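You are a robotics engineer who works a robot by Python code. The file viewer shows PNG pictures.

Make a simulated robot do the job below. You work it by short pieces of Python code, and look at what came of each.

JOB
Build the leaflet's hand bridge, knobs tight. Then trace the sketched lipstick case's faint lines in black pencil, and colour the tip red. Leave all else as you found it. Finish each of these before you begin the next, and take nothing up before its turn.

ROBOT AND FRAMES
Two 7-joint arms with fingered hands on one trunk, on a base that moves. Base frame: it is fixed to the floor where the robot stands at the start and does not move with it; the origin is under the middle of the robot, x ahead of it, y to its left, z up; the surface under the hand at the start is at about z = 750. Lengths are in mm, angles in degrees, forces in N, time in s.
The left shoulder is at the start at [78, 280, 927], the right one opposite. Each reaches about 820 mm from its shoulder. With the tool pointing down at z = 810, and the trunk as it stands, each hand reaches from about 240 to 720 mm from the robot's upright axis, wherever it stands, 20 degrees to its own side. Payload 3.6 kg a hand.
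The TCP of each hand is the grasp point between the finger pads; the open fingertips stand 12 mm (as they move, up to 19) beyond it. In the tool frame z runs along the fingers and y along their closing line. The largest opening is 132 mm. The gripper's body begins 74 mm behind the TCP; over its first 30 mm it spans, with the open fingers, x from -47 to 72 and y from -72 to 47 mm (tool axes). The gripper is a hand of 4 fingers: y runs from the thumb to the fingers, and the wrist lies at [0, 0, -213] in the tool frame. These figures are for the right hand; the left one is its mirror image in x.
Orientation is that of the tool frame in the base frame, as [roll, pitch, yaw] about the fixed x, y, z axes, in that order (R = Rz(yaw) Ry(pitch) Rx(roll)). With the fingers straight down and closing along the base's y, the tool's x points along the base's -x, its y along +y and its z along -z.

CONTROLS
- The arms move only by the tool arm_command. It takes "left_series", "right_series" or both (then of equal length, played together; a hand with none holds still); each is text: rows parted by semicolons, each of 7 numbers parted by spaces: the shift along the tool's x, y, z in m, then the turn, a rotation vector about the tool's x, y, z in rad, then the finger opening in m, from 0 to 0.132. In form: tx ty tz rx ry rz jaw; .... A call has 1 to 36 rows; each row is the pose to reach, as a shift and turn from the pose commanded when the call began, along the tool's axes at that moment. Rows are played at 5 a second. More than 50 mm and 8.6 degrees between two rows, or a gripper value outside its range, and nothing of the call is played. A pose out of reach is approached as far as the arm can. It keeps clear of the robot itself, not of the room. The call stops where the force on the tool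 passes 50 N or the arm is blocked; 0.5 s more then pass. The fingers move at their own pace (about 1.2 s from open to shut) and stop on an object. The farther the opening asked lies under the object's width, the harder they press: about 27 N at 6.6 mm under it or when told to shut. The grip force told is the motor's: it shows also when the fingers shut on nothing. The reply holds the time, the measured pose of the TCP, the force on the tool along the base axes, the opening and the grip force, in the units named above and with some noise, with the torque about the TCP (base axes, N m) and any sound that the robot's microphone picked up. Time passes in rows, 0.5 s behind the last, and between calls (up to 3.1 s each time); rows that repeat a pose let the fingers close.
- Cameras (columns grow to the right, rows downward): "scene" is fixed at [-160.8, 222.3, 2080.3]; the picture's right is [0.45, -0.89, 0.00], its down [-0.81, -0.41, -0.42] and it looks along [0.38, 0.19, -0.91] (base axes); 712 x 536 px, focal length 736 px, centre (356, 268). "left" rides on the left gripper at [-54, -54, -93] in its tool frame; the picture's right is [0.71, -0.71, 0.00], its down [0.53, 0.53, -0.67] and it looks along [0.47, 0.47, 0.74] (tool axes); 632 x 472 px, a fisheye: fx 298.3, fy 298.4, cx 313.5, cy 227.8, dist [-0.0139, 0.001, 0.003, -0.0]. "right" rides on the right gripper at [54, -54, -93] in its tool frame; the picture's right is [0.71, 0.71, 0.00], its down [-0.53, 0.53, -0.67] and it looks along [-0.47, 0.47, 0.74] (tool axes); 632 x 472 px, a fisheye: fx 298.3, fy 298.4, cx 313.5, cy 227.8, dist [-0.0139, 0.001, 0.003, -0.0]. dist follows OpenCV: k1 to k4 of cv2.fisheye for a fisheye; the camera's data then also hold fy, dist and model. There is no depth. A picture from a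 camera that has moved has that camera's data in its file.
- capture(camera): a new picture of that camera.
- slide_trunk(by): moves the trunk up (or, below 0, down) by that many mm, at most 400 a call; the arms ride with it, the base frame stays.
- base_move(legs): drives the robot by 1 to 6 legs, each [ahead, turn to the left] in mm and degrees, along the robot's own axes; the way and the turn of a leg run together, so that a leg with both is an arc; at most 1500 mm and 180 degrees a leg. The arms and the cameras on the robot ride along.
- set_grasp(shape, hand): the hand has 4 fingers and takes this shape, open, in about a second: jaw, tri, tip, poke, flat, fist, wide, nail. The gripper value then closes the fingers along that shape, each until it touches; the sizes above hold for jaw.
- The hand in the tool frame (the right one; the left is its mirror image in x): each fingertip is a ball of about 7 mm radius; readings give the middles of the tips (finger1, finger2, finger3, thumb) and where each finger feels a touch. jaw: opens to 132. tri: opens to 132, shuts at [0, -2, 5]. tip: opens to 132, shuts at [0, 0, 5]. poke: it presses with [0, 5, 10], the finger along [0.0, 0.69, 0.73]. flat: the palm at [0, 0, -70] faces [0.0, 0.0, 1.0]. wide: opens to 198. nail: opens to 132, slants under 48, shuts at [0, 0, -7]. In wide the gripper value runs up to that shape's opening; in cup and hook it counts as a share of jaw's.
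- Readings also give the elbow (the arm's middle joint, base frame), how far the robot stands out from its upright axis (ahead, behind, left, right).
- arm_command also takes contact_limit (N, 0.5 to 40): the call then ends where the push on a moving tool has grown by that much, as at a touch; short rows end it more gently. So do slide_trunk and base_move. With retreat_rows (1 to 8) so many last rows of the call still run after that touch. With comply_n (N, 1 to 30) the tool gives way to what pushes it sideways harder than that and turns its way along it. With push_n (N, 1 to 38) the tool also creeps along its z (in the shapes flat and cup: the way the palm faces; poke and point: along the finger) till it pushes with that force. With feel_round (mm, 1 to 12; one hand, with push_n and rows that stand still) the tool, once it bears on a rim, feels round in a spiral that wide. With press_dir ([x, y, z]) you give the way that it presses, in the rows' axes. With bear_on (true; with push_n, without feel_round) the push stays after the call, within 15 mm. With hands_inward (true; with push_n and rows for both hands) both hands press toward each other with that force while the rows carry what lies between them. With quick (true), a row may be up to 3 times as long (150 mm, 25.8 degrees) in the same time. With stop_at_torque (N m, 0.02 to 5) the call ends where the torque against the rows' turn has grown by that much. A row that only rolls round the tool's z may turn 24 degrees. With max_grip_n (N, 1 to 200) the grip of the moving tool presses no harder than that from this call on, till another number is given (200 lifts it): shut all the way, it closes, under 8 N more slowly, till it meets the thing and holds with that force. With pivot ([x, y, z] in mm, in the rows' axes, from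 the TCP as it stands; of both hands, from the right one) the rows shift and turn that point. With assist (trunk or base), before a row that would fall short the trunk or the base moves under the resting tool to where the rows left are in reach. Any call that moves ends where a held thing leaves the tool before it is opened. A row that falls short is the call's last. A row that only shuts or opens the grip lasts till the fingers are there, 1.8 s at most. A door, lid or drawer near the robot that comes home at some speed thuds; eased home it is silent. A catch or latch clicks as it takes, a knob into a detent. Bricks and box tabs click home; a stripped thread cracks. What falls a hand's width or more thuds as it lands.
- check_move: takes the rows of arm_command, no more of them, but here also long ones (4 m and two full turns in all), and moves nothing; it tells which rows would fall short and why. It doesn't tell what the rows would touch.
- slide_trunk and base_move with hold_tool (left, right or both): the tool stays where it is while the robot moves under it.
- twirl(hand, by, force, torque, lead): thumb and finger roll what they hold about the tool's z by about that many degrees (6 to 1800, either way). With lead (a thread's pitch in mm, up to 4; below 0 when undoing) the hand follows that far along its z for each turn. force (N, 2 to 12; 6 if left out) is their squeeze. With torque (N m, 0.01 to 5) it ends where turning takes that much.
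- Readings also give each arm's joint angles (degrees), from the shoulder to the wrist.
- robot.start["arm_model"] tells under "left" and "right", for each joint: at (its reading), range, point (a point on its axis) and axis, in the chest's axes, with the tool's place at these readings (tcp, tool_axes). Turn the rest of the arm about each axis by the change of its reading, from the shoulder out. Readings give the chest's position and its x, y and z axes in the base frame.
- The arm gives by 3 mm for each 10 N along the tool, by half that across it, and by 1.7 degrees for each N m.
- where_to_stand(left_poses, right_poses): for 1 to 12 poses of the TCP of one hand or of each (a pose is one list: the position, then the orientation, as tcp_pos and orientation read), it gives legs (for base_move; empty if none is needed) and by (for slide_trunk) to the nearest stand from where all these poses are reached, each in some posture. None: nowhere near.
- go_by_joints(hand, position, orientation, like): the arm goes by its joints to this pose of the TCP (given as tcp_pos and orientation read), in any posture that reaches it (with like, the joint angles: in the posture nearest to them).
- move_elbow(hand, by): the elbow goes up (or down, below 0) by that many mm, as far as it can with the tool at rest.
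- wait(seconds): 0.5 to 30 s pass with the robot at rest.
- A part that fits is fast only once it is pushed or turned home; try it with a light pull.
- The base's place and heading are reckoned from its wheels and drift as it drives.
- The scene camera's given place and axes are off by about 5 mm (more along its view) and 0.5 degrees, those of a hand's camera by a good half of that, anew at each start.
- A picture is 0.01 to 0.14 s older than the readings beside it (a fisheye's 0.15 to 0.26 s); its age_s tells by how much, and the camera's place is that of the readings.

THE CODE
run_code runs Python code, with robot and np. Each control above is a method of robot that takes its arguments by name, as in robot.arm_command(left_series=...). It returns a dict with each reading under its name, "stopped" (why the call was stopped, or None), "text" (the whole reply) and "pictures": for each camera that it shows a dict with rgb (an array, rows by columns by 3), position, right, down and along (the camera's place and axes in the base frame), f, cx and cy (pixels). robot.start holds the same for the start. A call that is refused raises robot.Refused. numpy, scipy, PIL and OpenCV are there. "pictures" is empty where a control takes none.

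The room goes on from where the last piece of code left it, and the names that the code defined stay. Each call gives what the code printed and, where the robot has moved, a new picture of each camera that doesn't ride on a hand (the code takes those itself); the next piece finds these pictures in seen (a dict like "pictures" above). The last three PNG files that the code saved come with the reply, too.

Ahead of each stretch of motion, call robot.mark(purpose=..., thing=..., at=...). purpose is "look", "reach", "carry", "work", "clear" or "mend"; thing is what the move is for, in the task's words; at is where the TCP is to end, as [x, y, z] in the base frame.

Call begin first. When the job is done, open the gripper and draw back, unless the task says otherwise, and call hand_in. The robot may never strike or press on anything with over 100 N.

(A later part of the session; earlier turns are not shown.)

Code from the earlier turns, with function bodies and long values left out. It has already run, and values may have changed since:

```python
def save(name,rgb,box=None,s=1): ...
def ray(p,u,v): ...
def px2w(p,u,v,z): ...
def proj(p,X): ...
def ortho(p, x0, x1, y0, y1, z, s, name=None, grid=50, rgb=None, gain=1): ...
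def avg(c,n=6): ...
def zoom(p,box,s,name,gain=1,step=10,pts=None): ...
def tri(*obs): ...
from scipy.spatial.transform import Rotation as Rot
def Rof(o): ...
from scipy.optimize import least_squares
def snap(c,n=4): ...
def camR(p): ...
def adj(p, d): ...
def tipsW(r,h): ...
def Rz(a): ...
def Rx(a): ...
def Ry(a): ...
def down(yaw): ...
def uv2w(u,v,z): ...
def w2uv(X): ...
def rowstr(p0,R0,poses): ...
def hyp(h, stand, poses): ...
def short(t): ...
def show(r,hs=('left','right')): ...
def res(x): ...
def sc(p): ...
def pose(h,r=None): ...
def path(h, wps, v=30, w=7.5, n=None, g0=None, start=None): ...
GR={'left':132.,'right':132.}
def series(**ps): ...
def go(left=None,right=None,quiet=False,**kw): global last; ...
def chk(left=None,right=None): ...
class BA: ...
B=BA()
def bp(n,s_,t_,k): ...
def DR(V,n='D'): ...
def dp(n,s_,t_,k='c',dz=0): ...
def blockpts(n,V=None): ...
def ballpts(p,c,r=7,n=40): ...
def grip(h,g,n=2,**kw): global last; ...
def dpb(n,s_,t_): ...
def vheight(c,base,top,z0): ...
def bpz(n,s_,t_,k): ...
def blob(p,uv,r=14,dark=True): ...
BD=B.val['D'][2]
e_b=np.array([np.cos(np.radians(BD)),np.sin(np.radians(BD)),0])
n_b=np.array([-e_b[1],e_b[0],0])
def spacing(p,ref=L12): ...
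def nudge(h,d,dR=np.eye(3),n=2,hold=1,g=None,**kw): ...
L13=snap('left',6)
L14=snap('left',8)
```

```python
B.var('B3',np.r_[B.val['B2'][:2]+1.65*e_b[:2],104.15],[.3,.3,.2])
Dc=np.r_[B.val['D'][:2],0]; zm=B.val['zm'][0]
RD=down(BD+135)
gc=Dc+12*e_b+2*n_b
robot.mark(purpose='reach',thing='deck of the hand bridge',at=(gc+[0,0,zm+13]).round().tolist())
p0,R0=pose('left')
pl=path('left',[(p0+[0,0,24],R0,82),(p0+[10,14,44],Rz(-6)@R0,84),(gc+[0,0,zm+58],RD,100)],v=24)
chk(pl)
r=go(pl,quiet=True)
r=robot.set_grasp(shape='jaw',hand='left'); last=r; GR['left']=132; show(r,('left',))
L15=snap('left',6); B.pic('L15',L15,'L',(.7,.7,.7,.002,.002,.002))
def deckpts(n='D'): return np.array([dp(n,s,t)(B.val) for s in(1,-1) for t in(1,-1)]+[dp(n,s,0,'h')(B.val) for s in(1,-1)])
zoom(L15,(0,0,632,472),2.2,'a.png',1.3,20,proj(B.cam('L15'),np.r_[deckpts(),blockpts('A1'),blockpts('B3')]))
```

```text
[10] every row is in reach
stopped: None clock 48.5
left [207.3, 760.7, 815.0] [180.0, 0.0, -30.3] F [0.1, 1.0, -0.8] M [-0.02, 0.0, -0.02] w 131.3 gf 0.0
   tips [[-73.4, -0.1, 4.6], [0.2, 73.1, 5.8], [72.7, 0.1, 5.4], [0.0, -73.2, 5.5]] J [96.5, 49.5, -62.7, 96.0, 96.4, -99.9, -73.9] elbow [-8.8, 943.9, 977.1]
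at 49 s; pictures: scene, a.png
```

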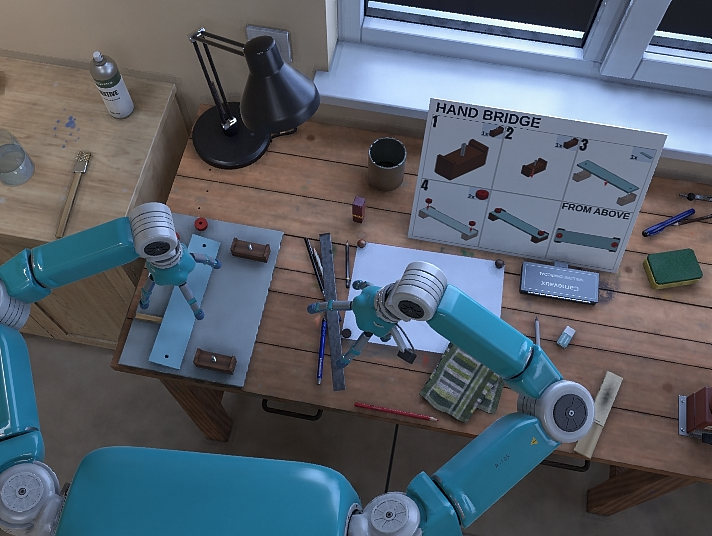

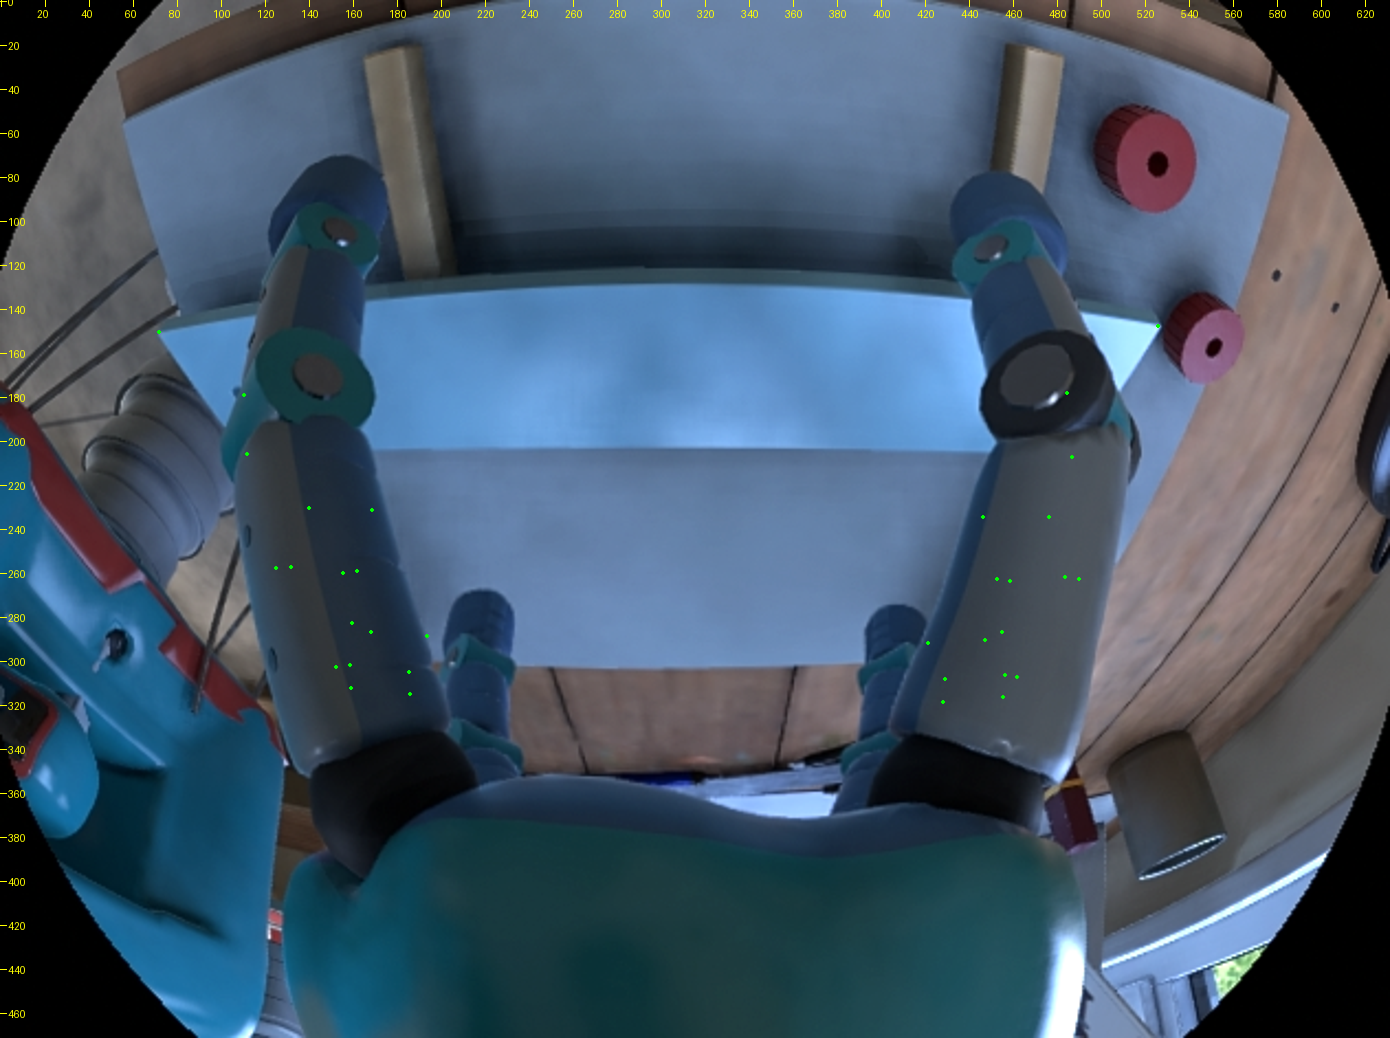

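```python
B.see('L15',dp('D',-1,1),(71.5,150.3),0.7);B.see('L15',dp('D',1,1),(527,147.5),0.7);B.see('L15','K2',blob(L15,(525.5,74),9)[0],0.5);B.see('L15','K1',blob(L15,(551,157.2),7)[0],0.5)
B.see('L15','nail0',blob(L15,(579.5,124.7),6)[0],0.6);B.see('L15','nail2',blob(L15,(606,139.5),6)[0],0.6)
B.solve(); B.p('zm','D','K1','K2','nail0','nail2','pic_L15')
zm=B.val['zm'][0]
pl=path('left',[(gc+[0,0,zm+36],RD,101),(gc+[0,0,zm+19],RD,101)],v=12)
pl+= [(gc+[0,0,zm+z],RD,101) for z in (17,15.5,14,12.5,11,9.5,8,7)]
r=go(pl,contact_limit=2.5); print(r['left_touch'])
L16=snap('left',4); print(L16['position'])
zoom(L16,(0,0,632,472),2,'a.png',1.3,20)
```

```text
rms 0.61
  big L2 B00top [311.  169.5] [0.25 2.23]
  big L3 A1-1bot [378. 121.] [0.55 1.81]
  big L11 B11-1in [382.7 193. ] [ 1.94 -0.02]
zm [757.84] +- [1.96]
D [196.99 754.35  14.72 769.91  14.9   -0.02] +- [0.39 0.38 0.12 1.96 0.3  0.09]
K1 [350.99 817.08 771.91] +- [0.6  0.53 1.99]
K2 [298.93 851.75 771.94] +- [0.58 0.52 2.  ]
nail0 [388.24 848.96 748.96] +- [1.06 0.79 2.17]
nail2 [431.55 855.81 748.85] +- [1.17 0.85 2.17]
pic_L15 [-0.13  0.04  0.65 -0.   -0.    0.  ] +- [0.52 0.42 0.46 0.   0.   0.  ]
stopped: stopped in row 12 (left hand): the force on the tool changed by as much as was asked; the commanded pose now lies on the row's line, as far along as the tool got clock 52.1
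left [209.4, 757.7, 770.4] [-179.9, 0.0, -30.3] F [0.4, 0.4, 1.7] M [0.01, -0.01, -0.02] w 99.5 gf 0.0
   tips [[-57.2, 0.2, 5.5], [0.2, 57.6, 5.3], [56.9, -0.3, 4.6], [0.5, -57.1, 5.6]] J [93.1, 48.7, -65.8, 97.4, 92.8, -95.3, -73.4] elbow [-10.4, 948.1, 959.8]
  > left joints allow a turn about the tool's z of: [90.0, -240.0]
  > stopped in row 12 (left hand): the force on the tool changed by as much as was asked; the commanded pose now lies on the row's line, as far along as the tool got
[[-60.2, -0.6, 12.4], None, [60.2, -0.2, 12.0], None]
[189.4 832.2 863.3]
at 52 s; pictures: scene, a.png
```

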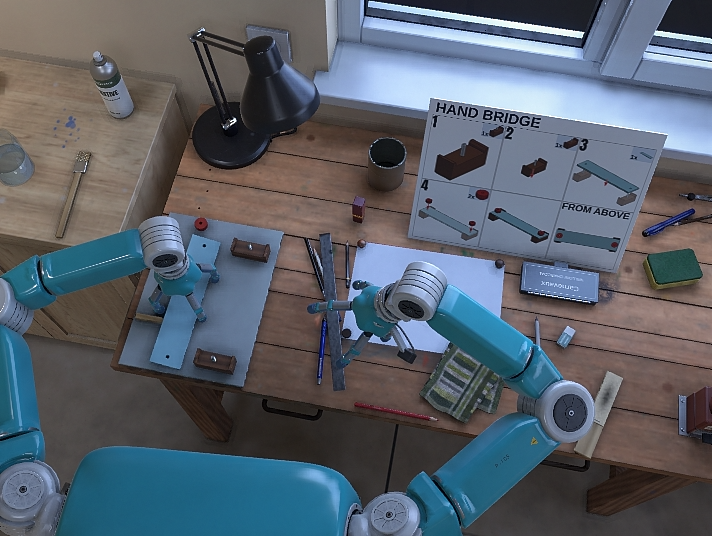

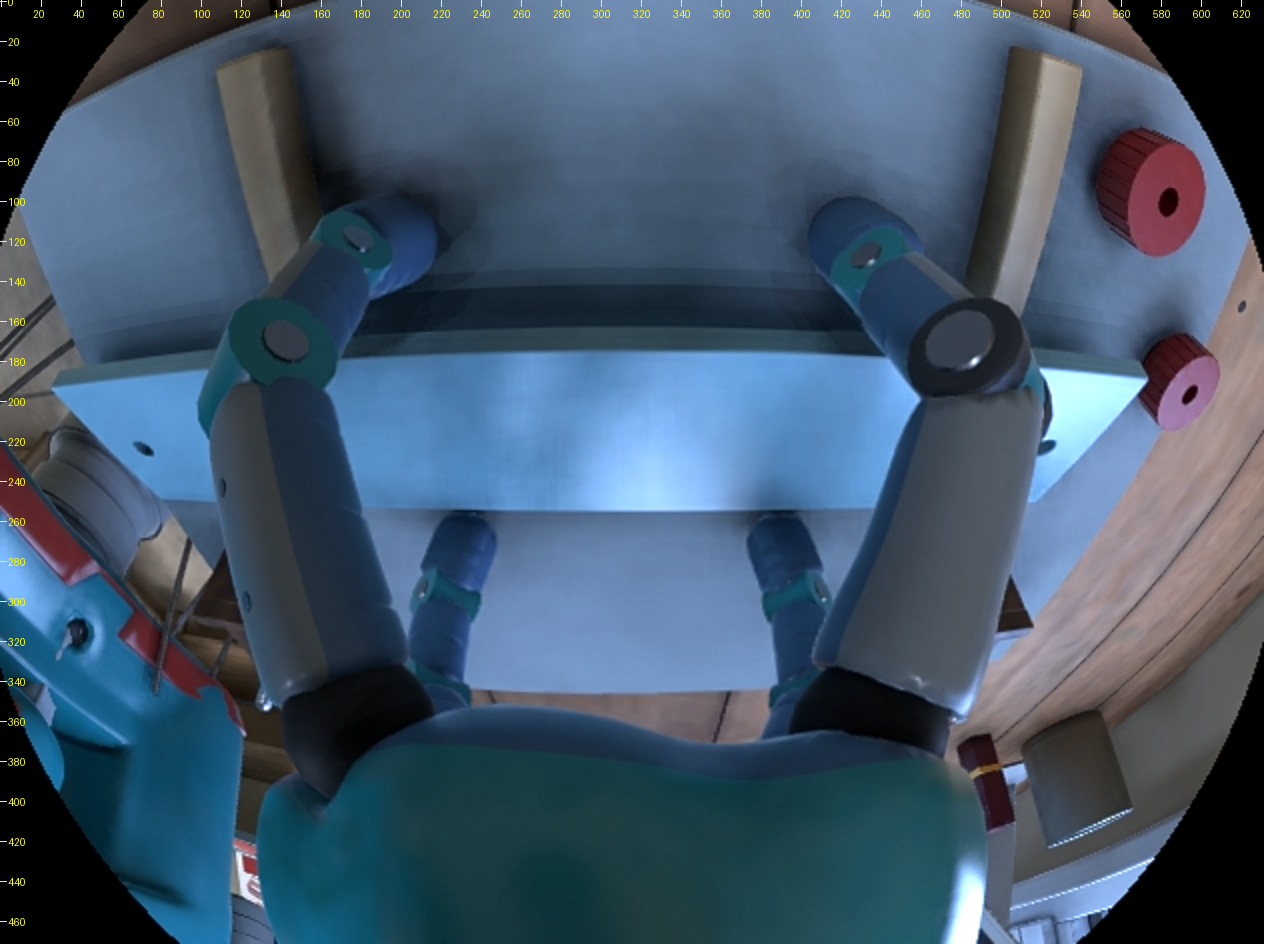

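```python
ztouch=770.4
robot.mark(purpose='work',thing='deck of the hand bridge',at=(pose('left')[0]+23*n_b).round().tolist())
p0,R0=pose('left')
pl=path('left',[(p0+2*n_b+[0,0,1.4],R0,101),(p0+23.5*n_b+[0,0,1.4],R0,101)],v=3.5)
r=go(pl,contact_limit=6); print(r['left_touch'])
L17=snap('left',4); print(L17['position'])
zoom(L17,(0,0,632,472),2,'a.png',1.3,20)
B.pic('L17',L17,'L',(.7,.7,.7,.002,.002,.002))
c=B.cam('L17'); print(proj(c,[[256.3,858.9,768],[265.6,861.8,768],[122,820.7,768],[130.7,823.2,768]]))
```

```text
stopped: None clock 54.4
left [202.1, 780.9, 772.1] [179.9, 0.0, -30.3] F [0.3, -1.4, 0.1] M [-0.04, -0.03, 0.01] w 100.9 gf 0.1
   tips [[-57.2, 0.2, 5.5], [0.1, 57.1, 4.8], [57.7, 0.3, 5.3], [0.5, -57.1, 5.6]] J [91.9, 52.0, -65.0, 98.3, 93.2, -95.5, -76.0] elbow [-25.4, 960.5, 957.0]
  > left joints allow a turn about the tool's z of: [90.0, -250.0]
[None, [-3.2, 54.3, 8.2], [54.7, -4.5, 7.7], None]
[182.5 854.9 863.7]
[[508.43  86.37]
 [527.64  90.48]
 [124.57  90.55]
 [144.07  85.79]]
at 54 s; pictures: scene, a.png
```

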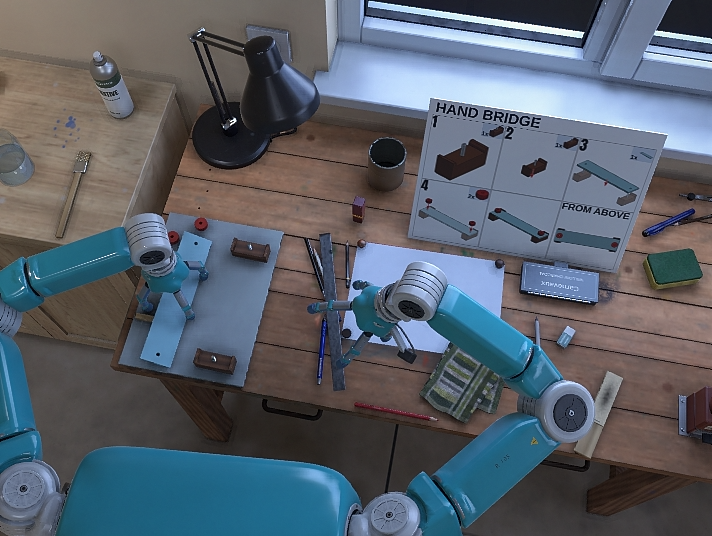

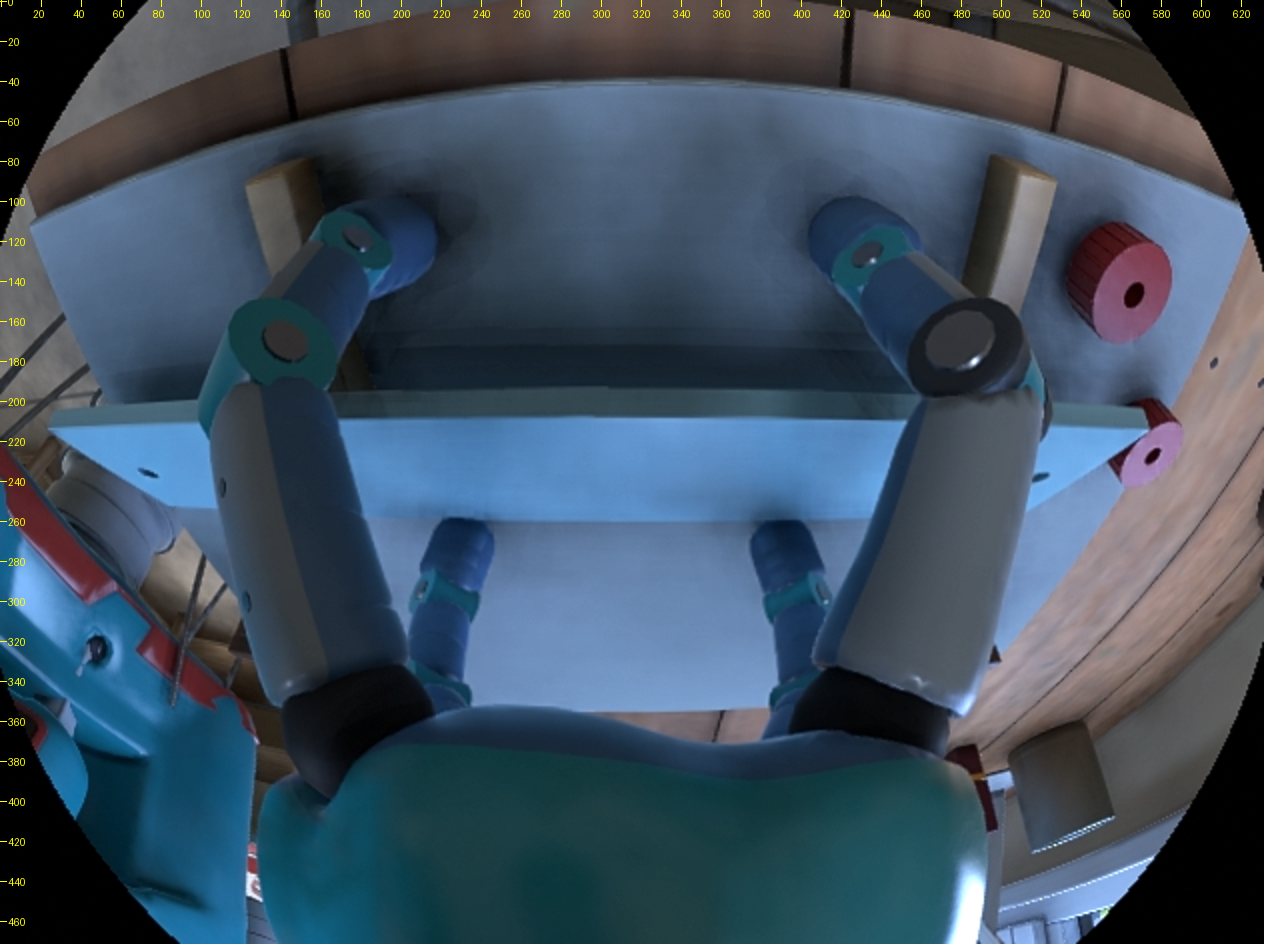

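```python
p0,R0=pose('left')
pl=path('left',[(p0+[0,0,4.5],R0,101),(p0-3*n_b+[0,0,5],R0,101),(p0-7*n_b+[0,0,3.8],R0,101)],v=1.8)
r=go(pl+[pl[-1]],contact_limit=6); print(r['left_touch'])
L18=snap('left',6); print(L18['position'])
zoom(L18,(0,0,632,472),2,'a.png',1.3,20)
```

```text
stopped: None clock 56.6
left [203.5, 773.6, 775.4] [180.0, 0.0, -30.3] F [0.0, 0.6, -0.6] M [0.03, 0.02, 0.01] w 100.0 gf 0.1
   tips [[-57.2, 0.2, 5.5], [0.2, 57.2, 6.3], [56.4, 0.1, 4.0], [0.5, -57.1, 5.6]] J [92.5, 51.2, -64.9, 98.1, 93.4, -96.0, -75.2] elbow [-19.9, 959.9, 960.3]
  > left joints allow a turn about the tool's z of: [90.0, -250.0]
Traceback (most recent call last):
  File "code43", line 4, in <module>
    r=go(pl+[pl[-1]],contact_limit=6); print(r['left_touch'])
                                             ~^^^^^^^^^^^^^^
KeyError: 'left_touch'
at 57 s; pictures: scene
```

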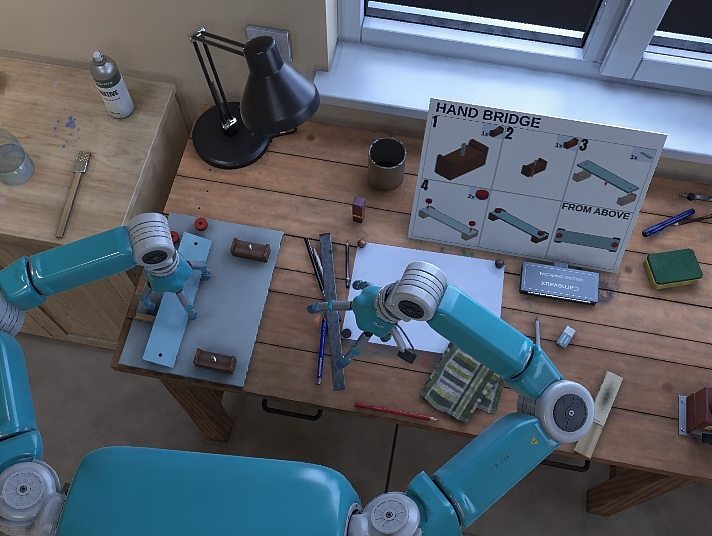

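```python
L18=snap('left',6); print(L18['position'])
zoom(L18,(0,0,632,472),2,'a.png',1.3,20)
zoom(L18,(10,150,130,280),8,'b.png',1.3,10)
zoom(L18,(495,150,615,280),8,'c.png',1.3,10)
```

```text
[183.1 848.6 867.9]
at 57 s; pictures: a.png, b.png, c.png
```

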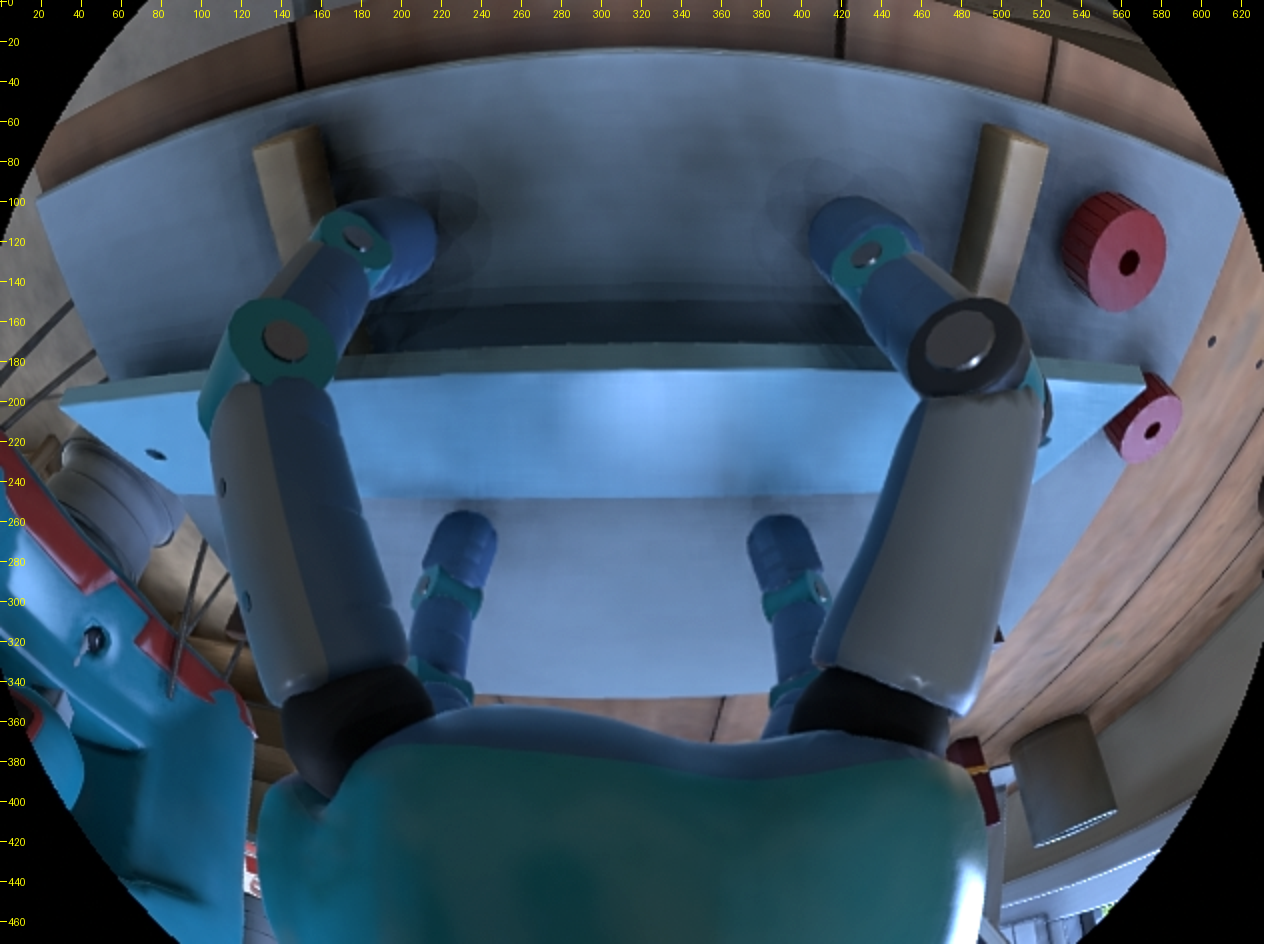

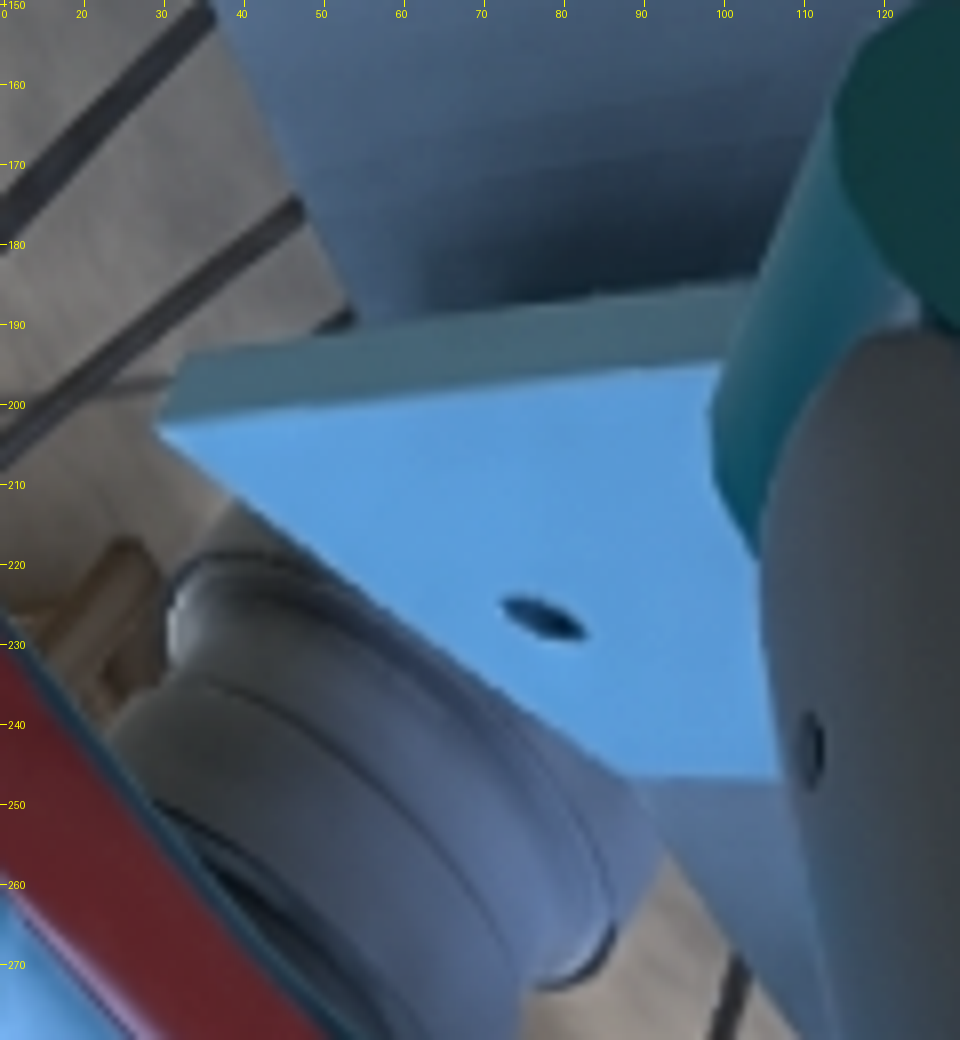

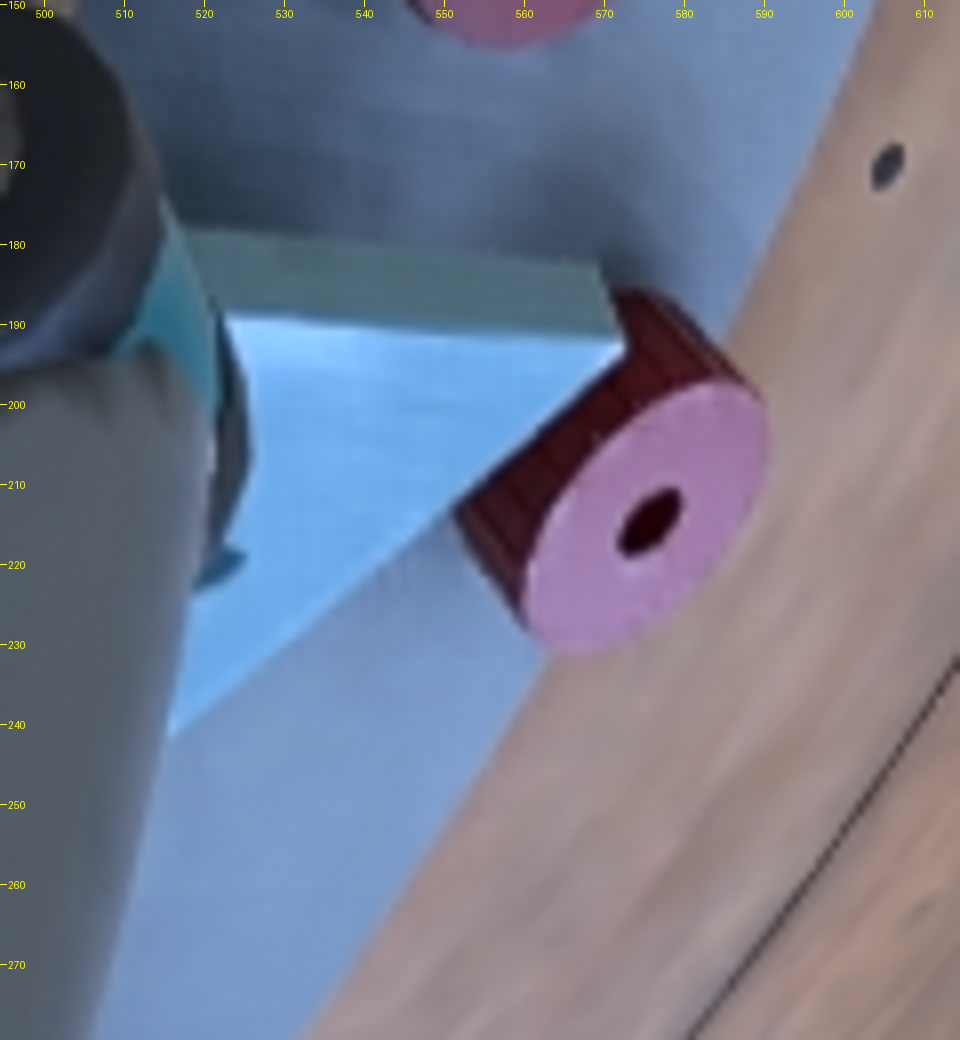

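```python
def fitdeck(c,obs,x0,edges=()):
    a,b,hh=B.val['ddim']; th=B.val['th'][0]
    def P(x,s,t,k):
        R=Rz(x[3])@Ry(x[5])@Rx(x[4]); return x[:3]+R@np.array([s*(hh if k=='h' else a),t*b,-th if k=='b' else 0])
    def res(x):
        r=[(proj(c,P(x,s,t,k))-(u,v)) for s,t,k,u,v in obs]
        for t,k,u,v in edges:
            d=ray(c,u,v); p1,p2=P(x,1,t,k),P(x,-1,t,k); n=np.cross(p1-c['position'],p2-c['position']); r.append([300*(n@d)/np.linalg.norm(n)])
        return np.concatenate(r)
    s=least_squares(res,x0); return s.x,s.fun.round(1)
B.pic('L18',L18,'L',(.7,.7,.7,.002,.002,.002)); c=B.cam('L18')
x,f=fitdeck(c,[(-1,1,'c',28.8,202.7),(-1,1,'b',32.3,193.8),(-1,-1,'c',87.5,246.5),(-1,0,'h',77.4,226.7),(1,1,'c',573,192),(1,1,'b',569.3,182.5)],[195,770,772,14.7,15,0],[(-1,'c',315,248),(1,'c',315,184),(-1,'c',430,246.5)])
print(x,f,'n',(x[:3]-Dc)@n_b,'along',(x[:3]-Dc)@e_b)
B.pic('L16',L16,'L',(.7,.7,.7,.002,.002,.002))
x,f=fitdeck(B.cam('L17'),[(-1,1,'c',23.5,213),(-1,-1,'c',79,252.5),(-1,0,'h',73.5,236),(1,1,'c',574.5,214.5),(1,0,'h',519.5,238)],[195,770,772,14.7,25,0],[(-1,'c',315,260.5),(1,'c',315,208.3)])
print(x,f,'n',(x[:3]-Dc)@n_b,'along',(x[:3]-Dc)@e_b)
zoom(L18,(100,50,540,290),3,'a.png',2.2,20)
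```

```text
[191.44 766.58 772.35  16.26  21.37  -0.4 ] [ 0.1 -0.2 -0.2  0.8  0.1 -0.1  0.  -0.2  0.  -0.1 -0.   0.6  0.4 -0.6 -0.3] n 13.287336503836713 along -2.1897845450881483
[195.28 769.72 774.54  13.73  23.64   1.13] [-2.3 -0.2  3.6  0.5 -0.6 -0.  -0.2  0.4 -0.4  0.4  0.  -0.8] n 15.339056788067113 along 2.3237919543124166
at 57 s; pictures: a.png
```

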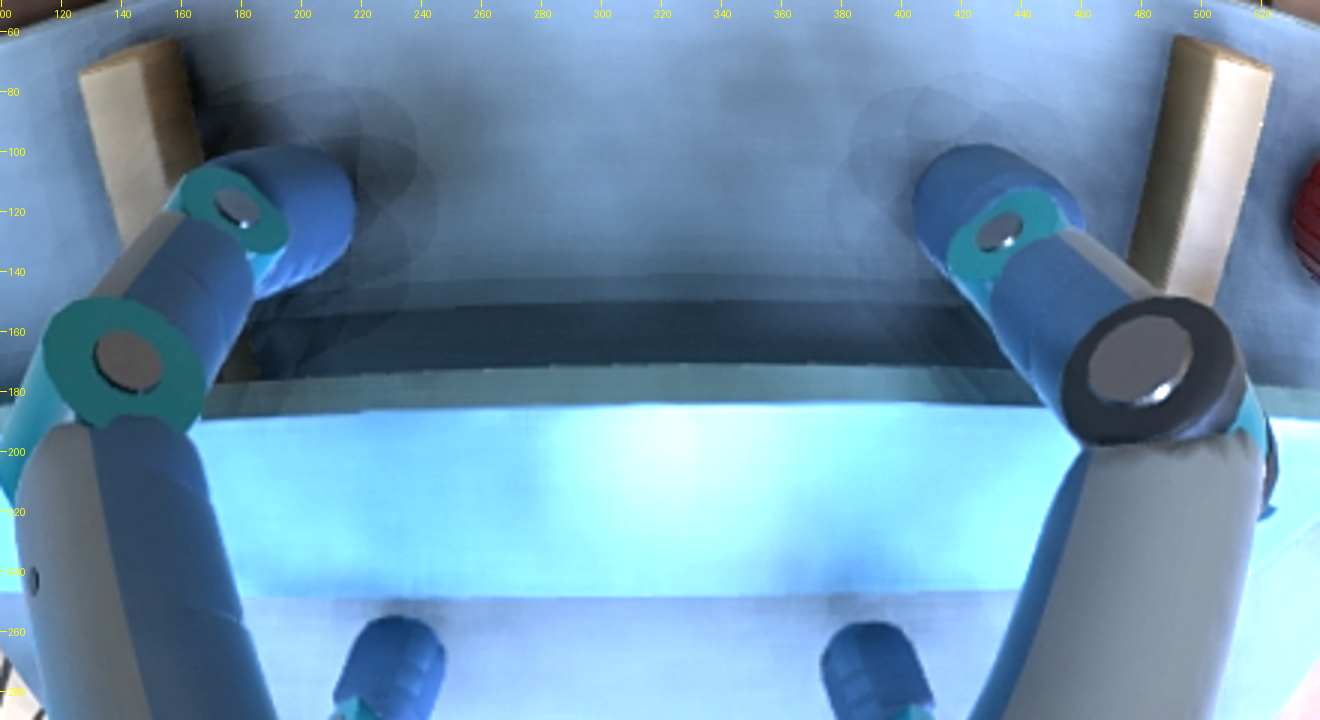

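```python
robot.mark(purpose='work',thing='deck of the hand bridge',at=(Dc+12*e_b+29*n_b+[0,0,778]).round().tolist())
p0,R0=pose('left'); R2_=Rz(1.2)@R0
def hp(n,z,al=11.5): return Dc+al*e_b+n*n_b+[0,0,z]
pl=path('left',[(hp(18,771.8),R0,101),(hp(24,771.5),R2_,101),(hp(34.5,771.5),R2_,101)],v=3.2)
pl+=[(hp(34.7,z),R2_,101) for z in (773,775,777,779,781,782)]
r=go(pl,contact_limit=6); print(r.get('left_touch'))
L19=snap('left',4); print(L19['position'])
zoom(L19,(0,0,632,472),2,'a.png',1.3,20)
```

```text
stopped: None clock 59.7
left [199.7, 792.8, 781.6] [-179.6, -0.2, -29.0] F [-0.1, 1.1, -0.4] M [-0.03, 0.02, 0.0] w 100.1 gf 0.0
   tips [[-57.2, 0.2, 5.5], [0.5, 58.0, 5.5], [56.4, 0.1, 4.0], [0.5, -57.1, 5.6]] J [92.1, 53.7, -64.0, 98.7, 93.7, -96.5, -75.7] elbow [-29.3, 965.5, 958.3]
  > left joints allow a turn about the tool's z of: [90.0, -250.0]
None
[177.8 864.6 875.1]
at 60 s; pictures: scene, a.png
```

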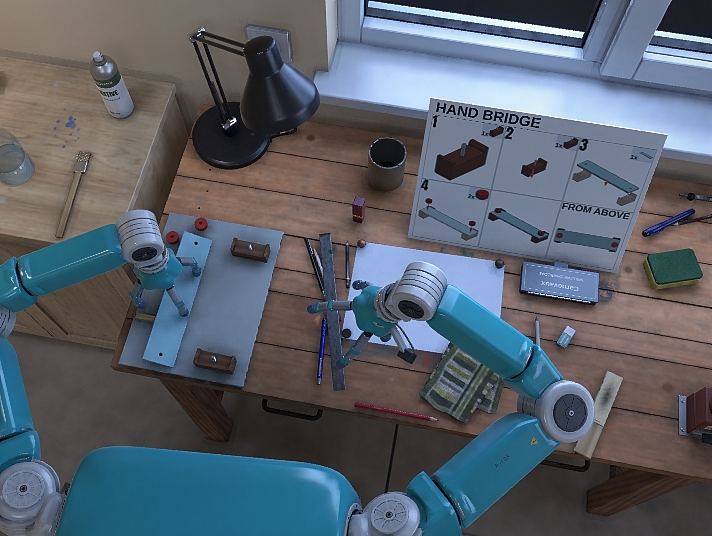

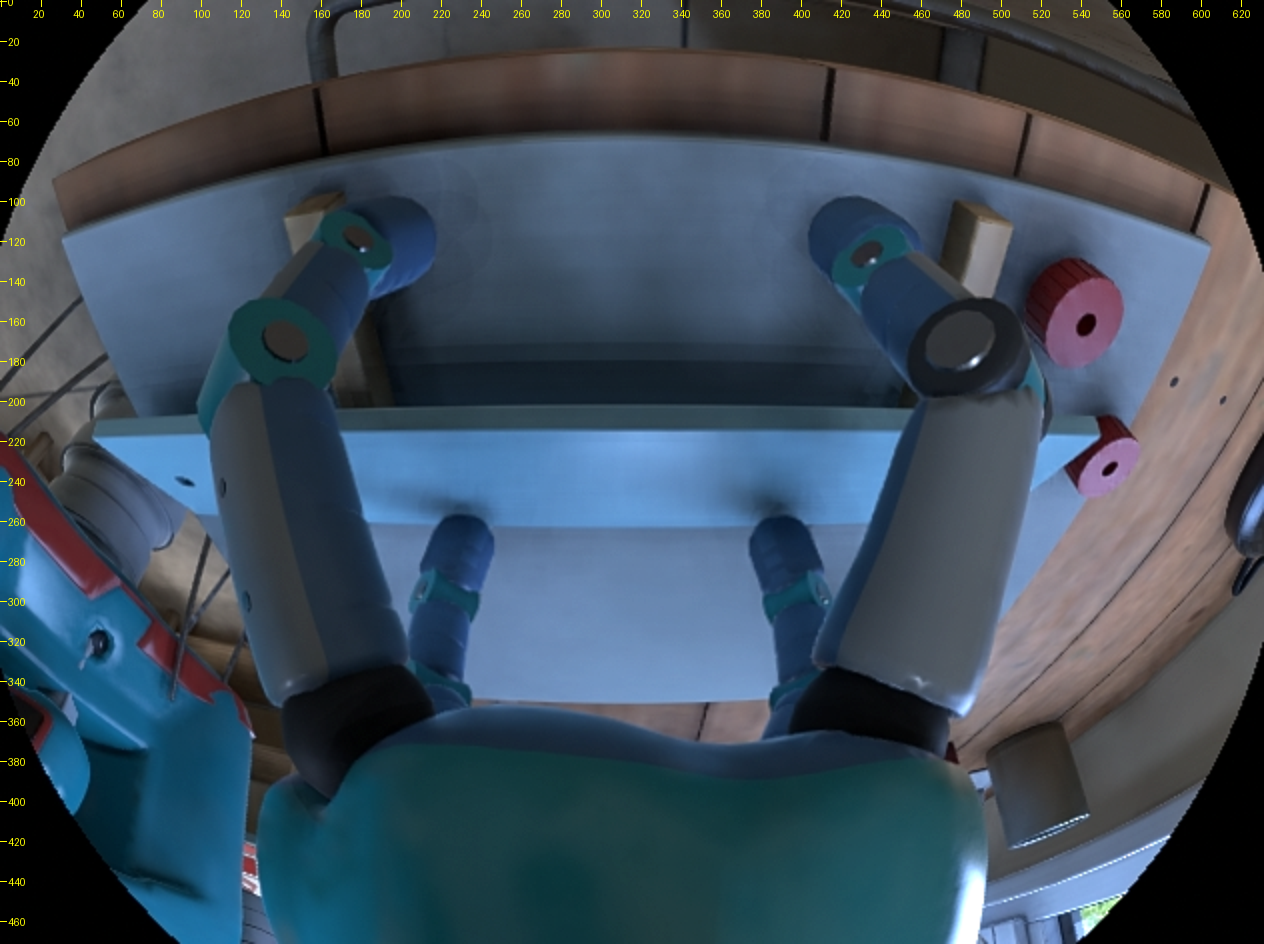

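```python
B.pic('L19',L19,'L',(.7,.7,.7,.002,.002,.002)); c=B.cam('L19')
zoom(L19,(30,180,130,280),8,'b.png',1.3,10)
zoom(L19,(495,180,595,280),8,'c.png',1.3,10)
zoom(L19,(130,80,230,230),6,'a.png',3,10)
x,f=fitdeck(c,[(-1,1,'c',45.5,218),(-1,-1,'c',98,256.5),(-1,0,'h',91.5,240.3),(1,1,'c',551,216.5)],[195,770,772,14.7,25,0],[(-1,'c',315,263.3),(1,'c',315,214.8),(-1,'c',430,262)])
print(x,f,'n',(x[:3]-Dc)@n_b,'along',(x[:3]-Dc)@e_b)
```

```text
[192.64 766.02 774.82  16.48  21.4   -0.58] [-0.5  0.3  0.9  0.2 -0.2 -0.1 -0.1  0.6  0.3 -0.7 -0.2] n 12.439557617684498 along -1.1649926829732375
at 60 s; pictures: b.png, c.png, a.png
```

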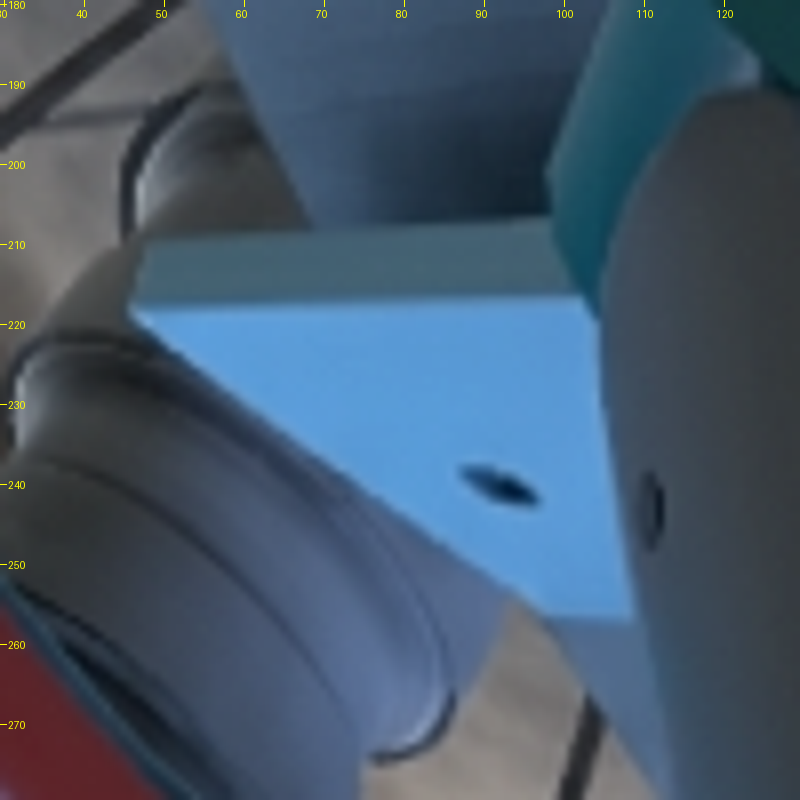

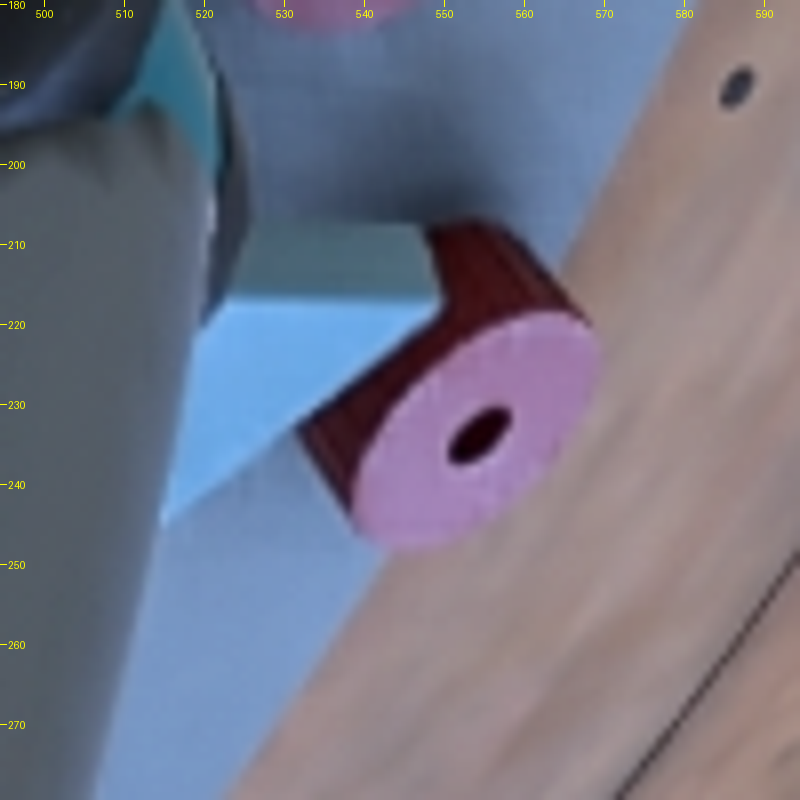

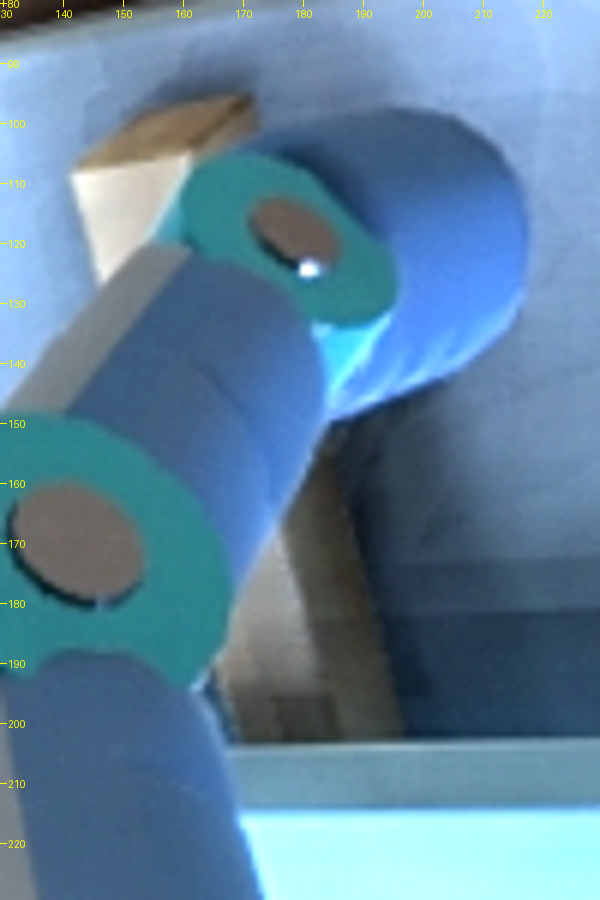

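```python
robot.mark(purpose='work',thing='deck of the hand bridge',at=hp(-3,787).round().tolist())
RD2=down(16.0+135)
pl=path('left',[(hp(34,793),RD2,101),(hp(18,801),RD2,101),(hp(0,800),RD2,101),(hp(-3.5,796),RD2,101)],v=5)
pl+=[(hp(-3.5+0.25*i,794-1.6*i),RD2,101) for i in range(8)]
r=go(pl,contact_limit=2.5); print(r.get('left_touch'))
L20=snap('left',4); print(L20['position'])
zoom(L20,(0,0,632,472),2,'a.png',1.3,20)
```

```text
stopped: stopped in row 20 (left hand): the force on the tool changed by as much as was asked; the commanded pose now lies on the row's line, as far along as the tool got clock 64.3
left [207.9, 755.2, 788.0] [179.9, 0.4, -29.1] F [-0.1, 0.2, 1.3] M [0.02, 0.08, 0.0] w 101.2 gf 0.1
   tips [[-56.9, 0.0, 5.4], [0.5, 58.0, 5.5], [56.4, 0.1, 4.0], [0.5, -57.1, 5.6]] J [94.2, 48.2, -64.0, 96.7, 94.1, -97.9, -71.9] elbow [-6.9, 944.2, 963.6]
  > left joints allow a turn about the tool's z of: [100.0, -240.0]
  > stopped in row 20 (left hand): the force on the tool changed by as much as was asked; the commanded pose now lies on the row's line, as far along as the tool got
[[-61.0, 4.0, 13.2], None, None, None]
[187.6 829.  882.2]
at 64 s; pictures: scene, a.png
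```

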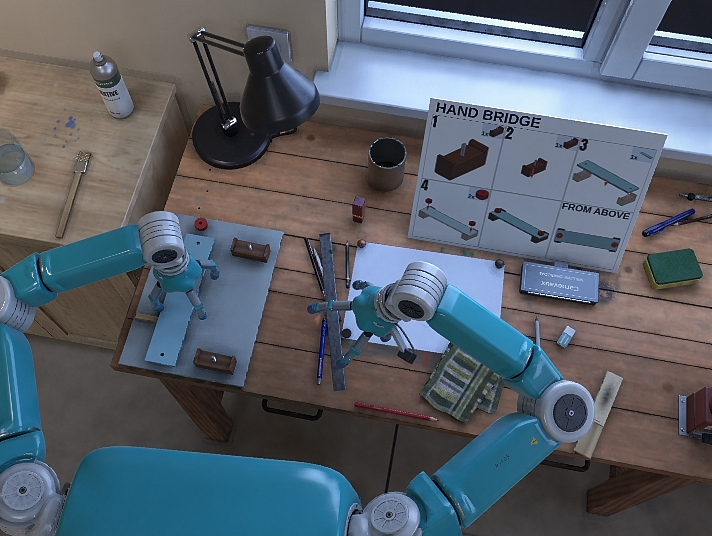

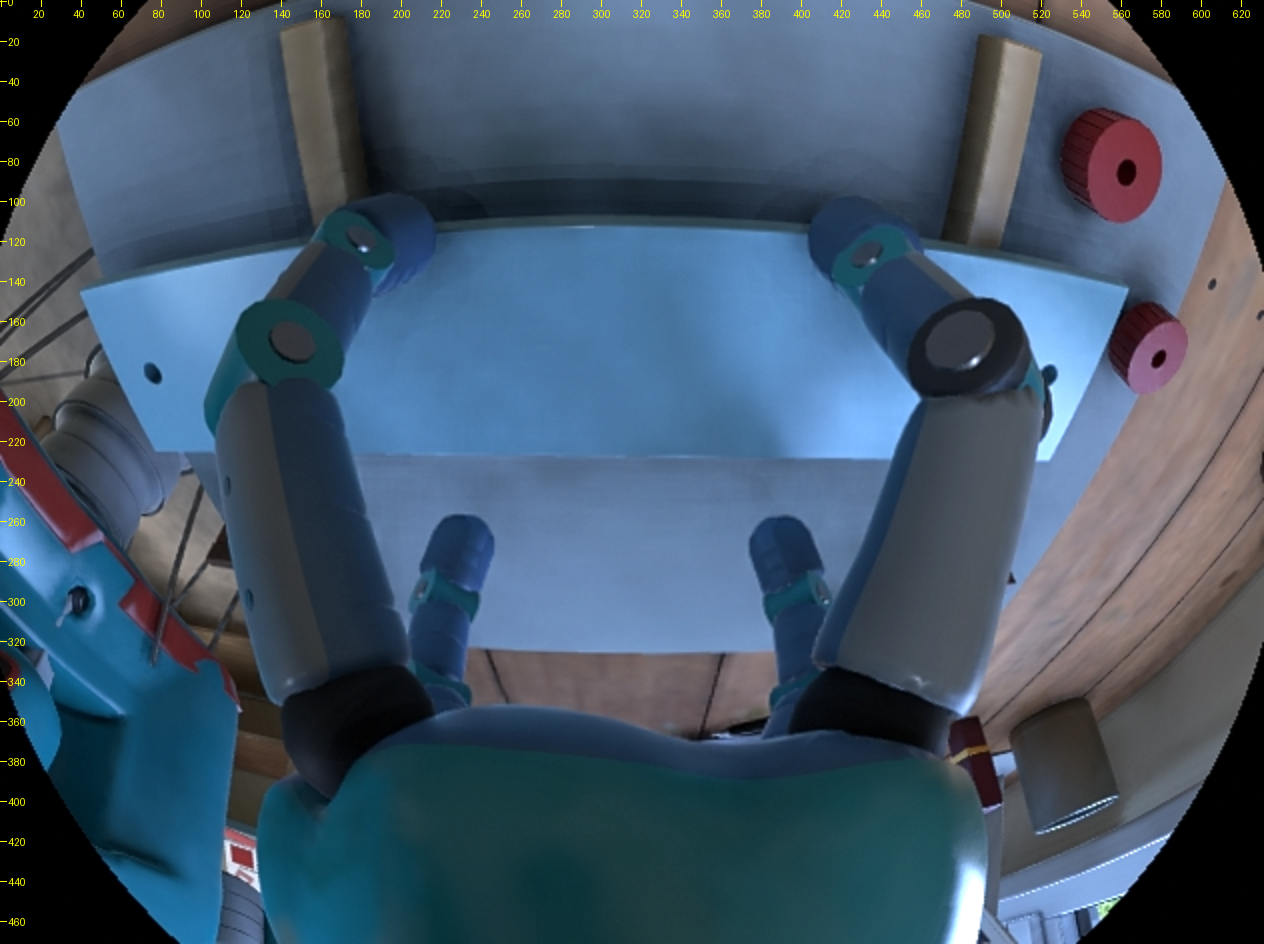

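```python
B.pic('L20',L20,'L',(.7,.7,.7,.002,.002,.002)); c=B.cam('L20')
x,f=fitdeck(c,[(-1,1,'c',39.3,146),(-1,-1,'c',77.5,225.5),(-1,0,'h',*blob(L20,(75.5,186.3),9)[0]),(1,1,'c',563.7,143.7),(1,-1,'c',523.5,230)],[195,770,772,14.7,0,0],[(-1,'c',315,228),(1,'c',315,112.8)])
print(x,f,'n',(x[:3]-Dc)@n_b,'along',(x[:3]-Dc)@e_b)
p0,R0=pose('left')
pl=[(p0,R0,101)]*2+path('left',[(p0+13*n_b,R0,101)],v=2.5)+[(p0+13*n_b,R0,101)]
r=go(pl,push_n=3); print(r.get('left_touch'))
L21=snap('left',4); print(L21['position'])
zoom(L21,(0,0,632,472),2,'a.png',1.3,20)
```

```text
[194.57 763.34 775.82  15.73   0.22  -0.17] [-0.2 -0.4  0.3 -0.  -0.   0.3  0.1 -0.2 -0.1  0.1 -0.   0.1] n 9.350573834190923 along 0.014013243288928168
stopped: None clock 66.7
left [204.9, 768.1, 780.4] [179.8, 0.2, -29.1] F [0.5, 0.3, -0.9] M [0.01, -0.01, 0.0] w 101.1 gf 0.0
   tips [[-58.7, -0.2, 6.7], [0.5, 58.0, 5.5], [56.4, 0.1, 4.0], [0.5, -57.1, 5.6]] J [92.6, 50.0, -63.9, 97.6, 93.4, -97.1, -73.2] elbow [-16.7, 952.2, 956.7]
  > left joints allow a turn about the tool's z of: [90.0, -240.0]
None
[183.5 841.6 871.5]
at 67 s; pictures: scene, a.png
```

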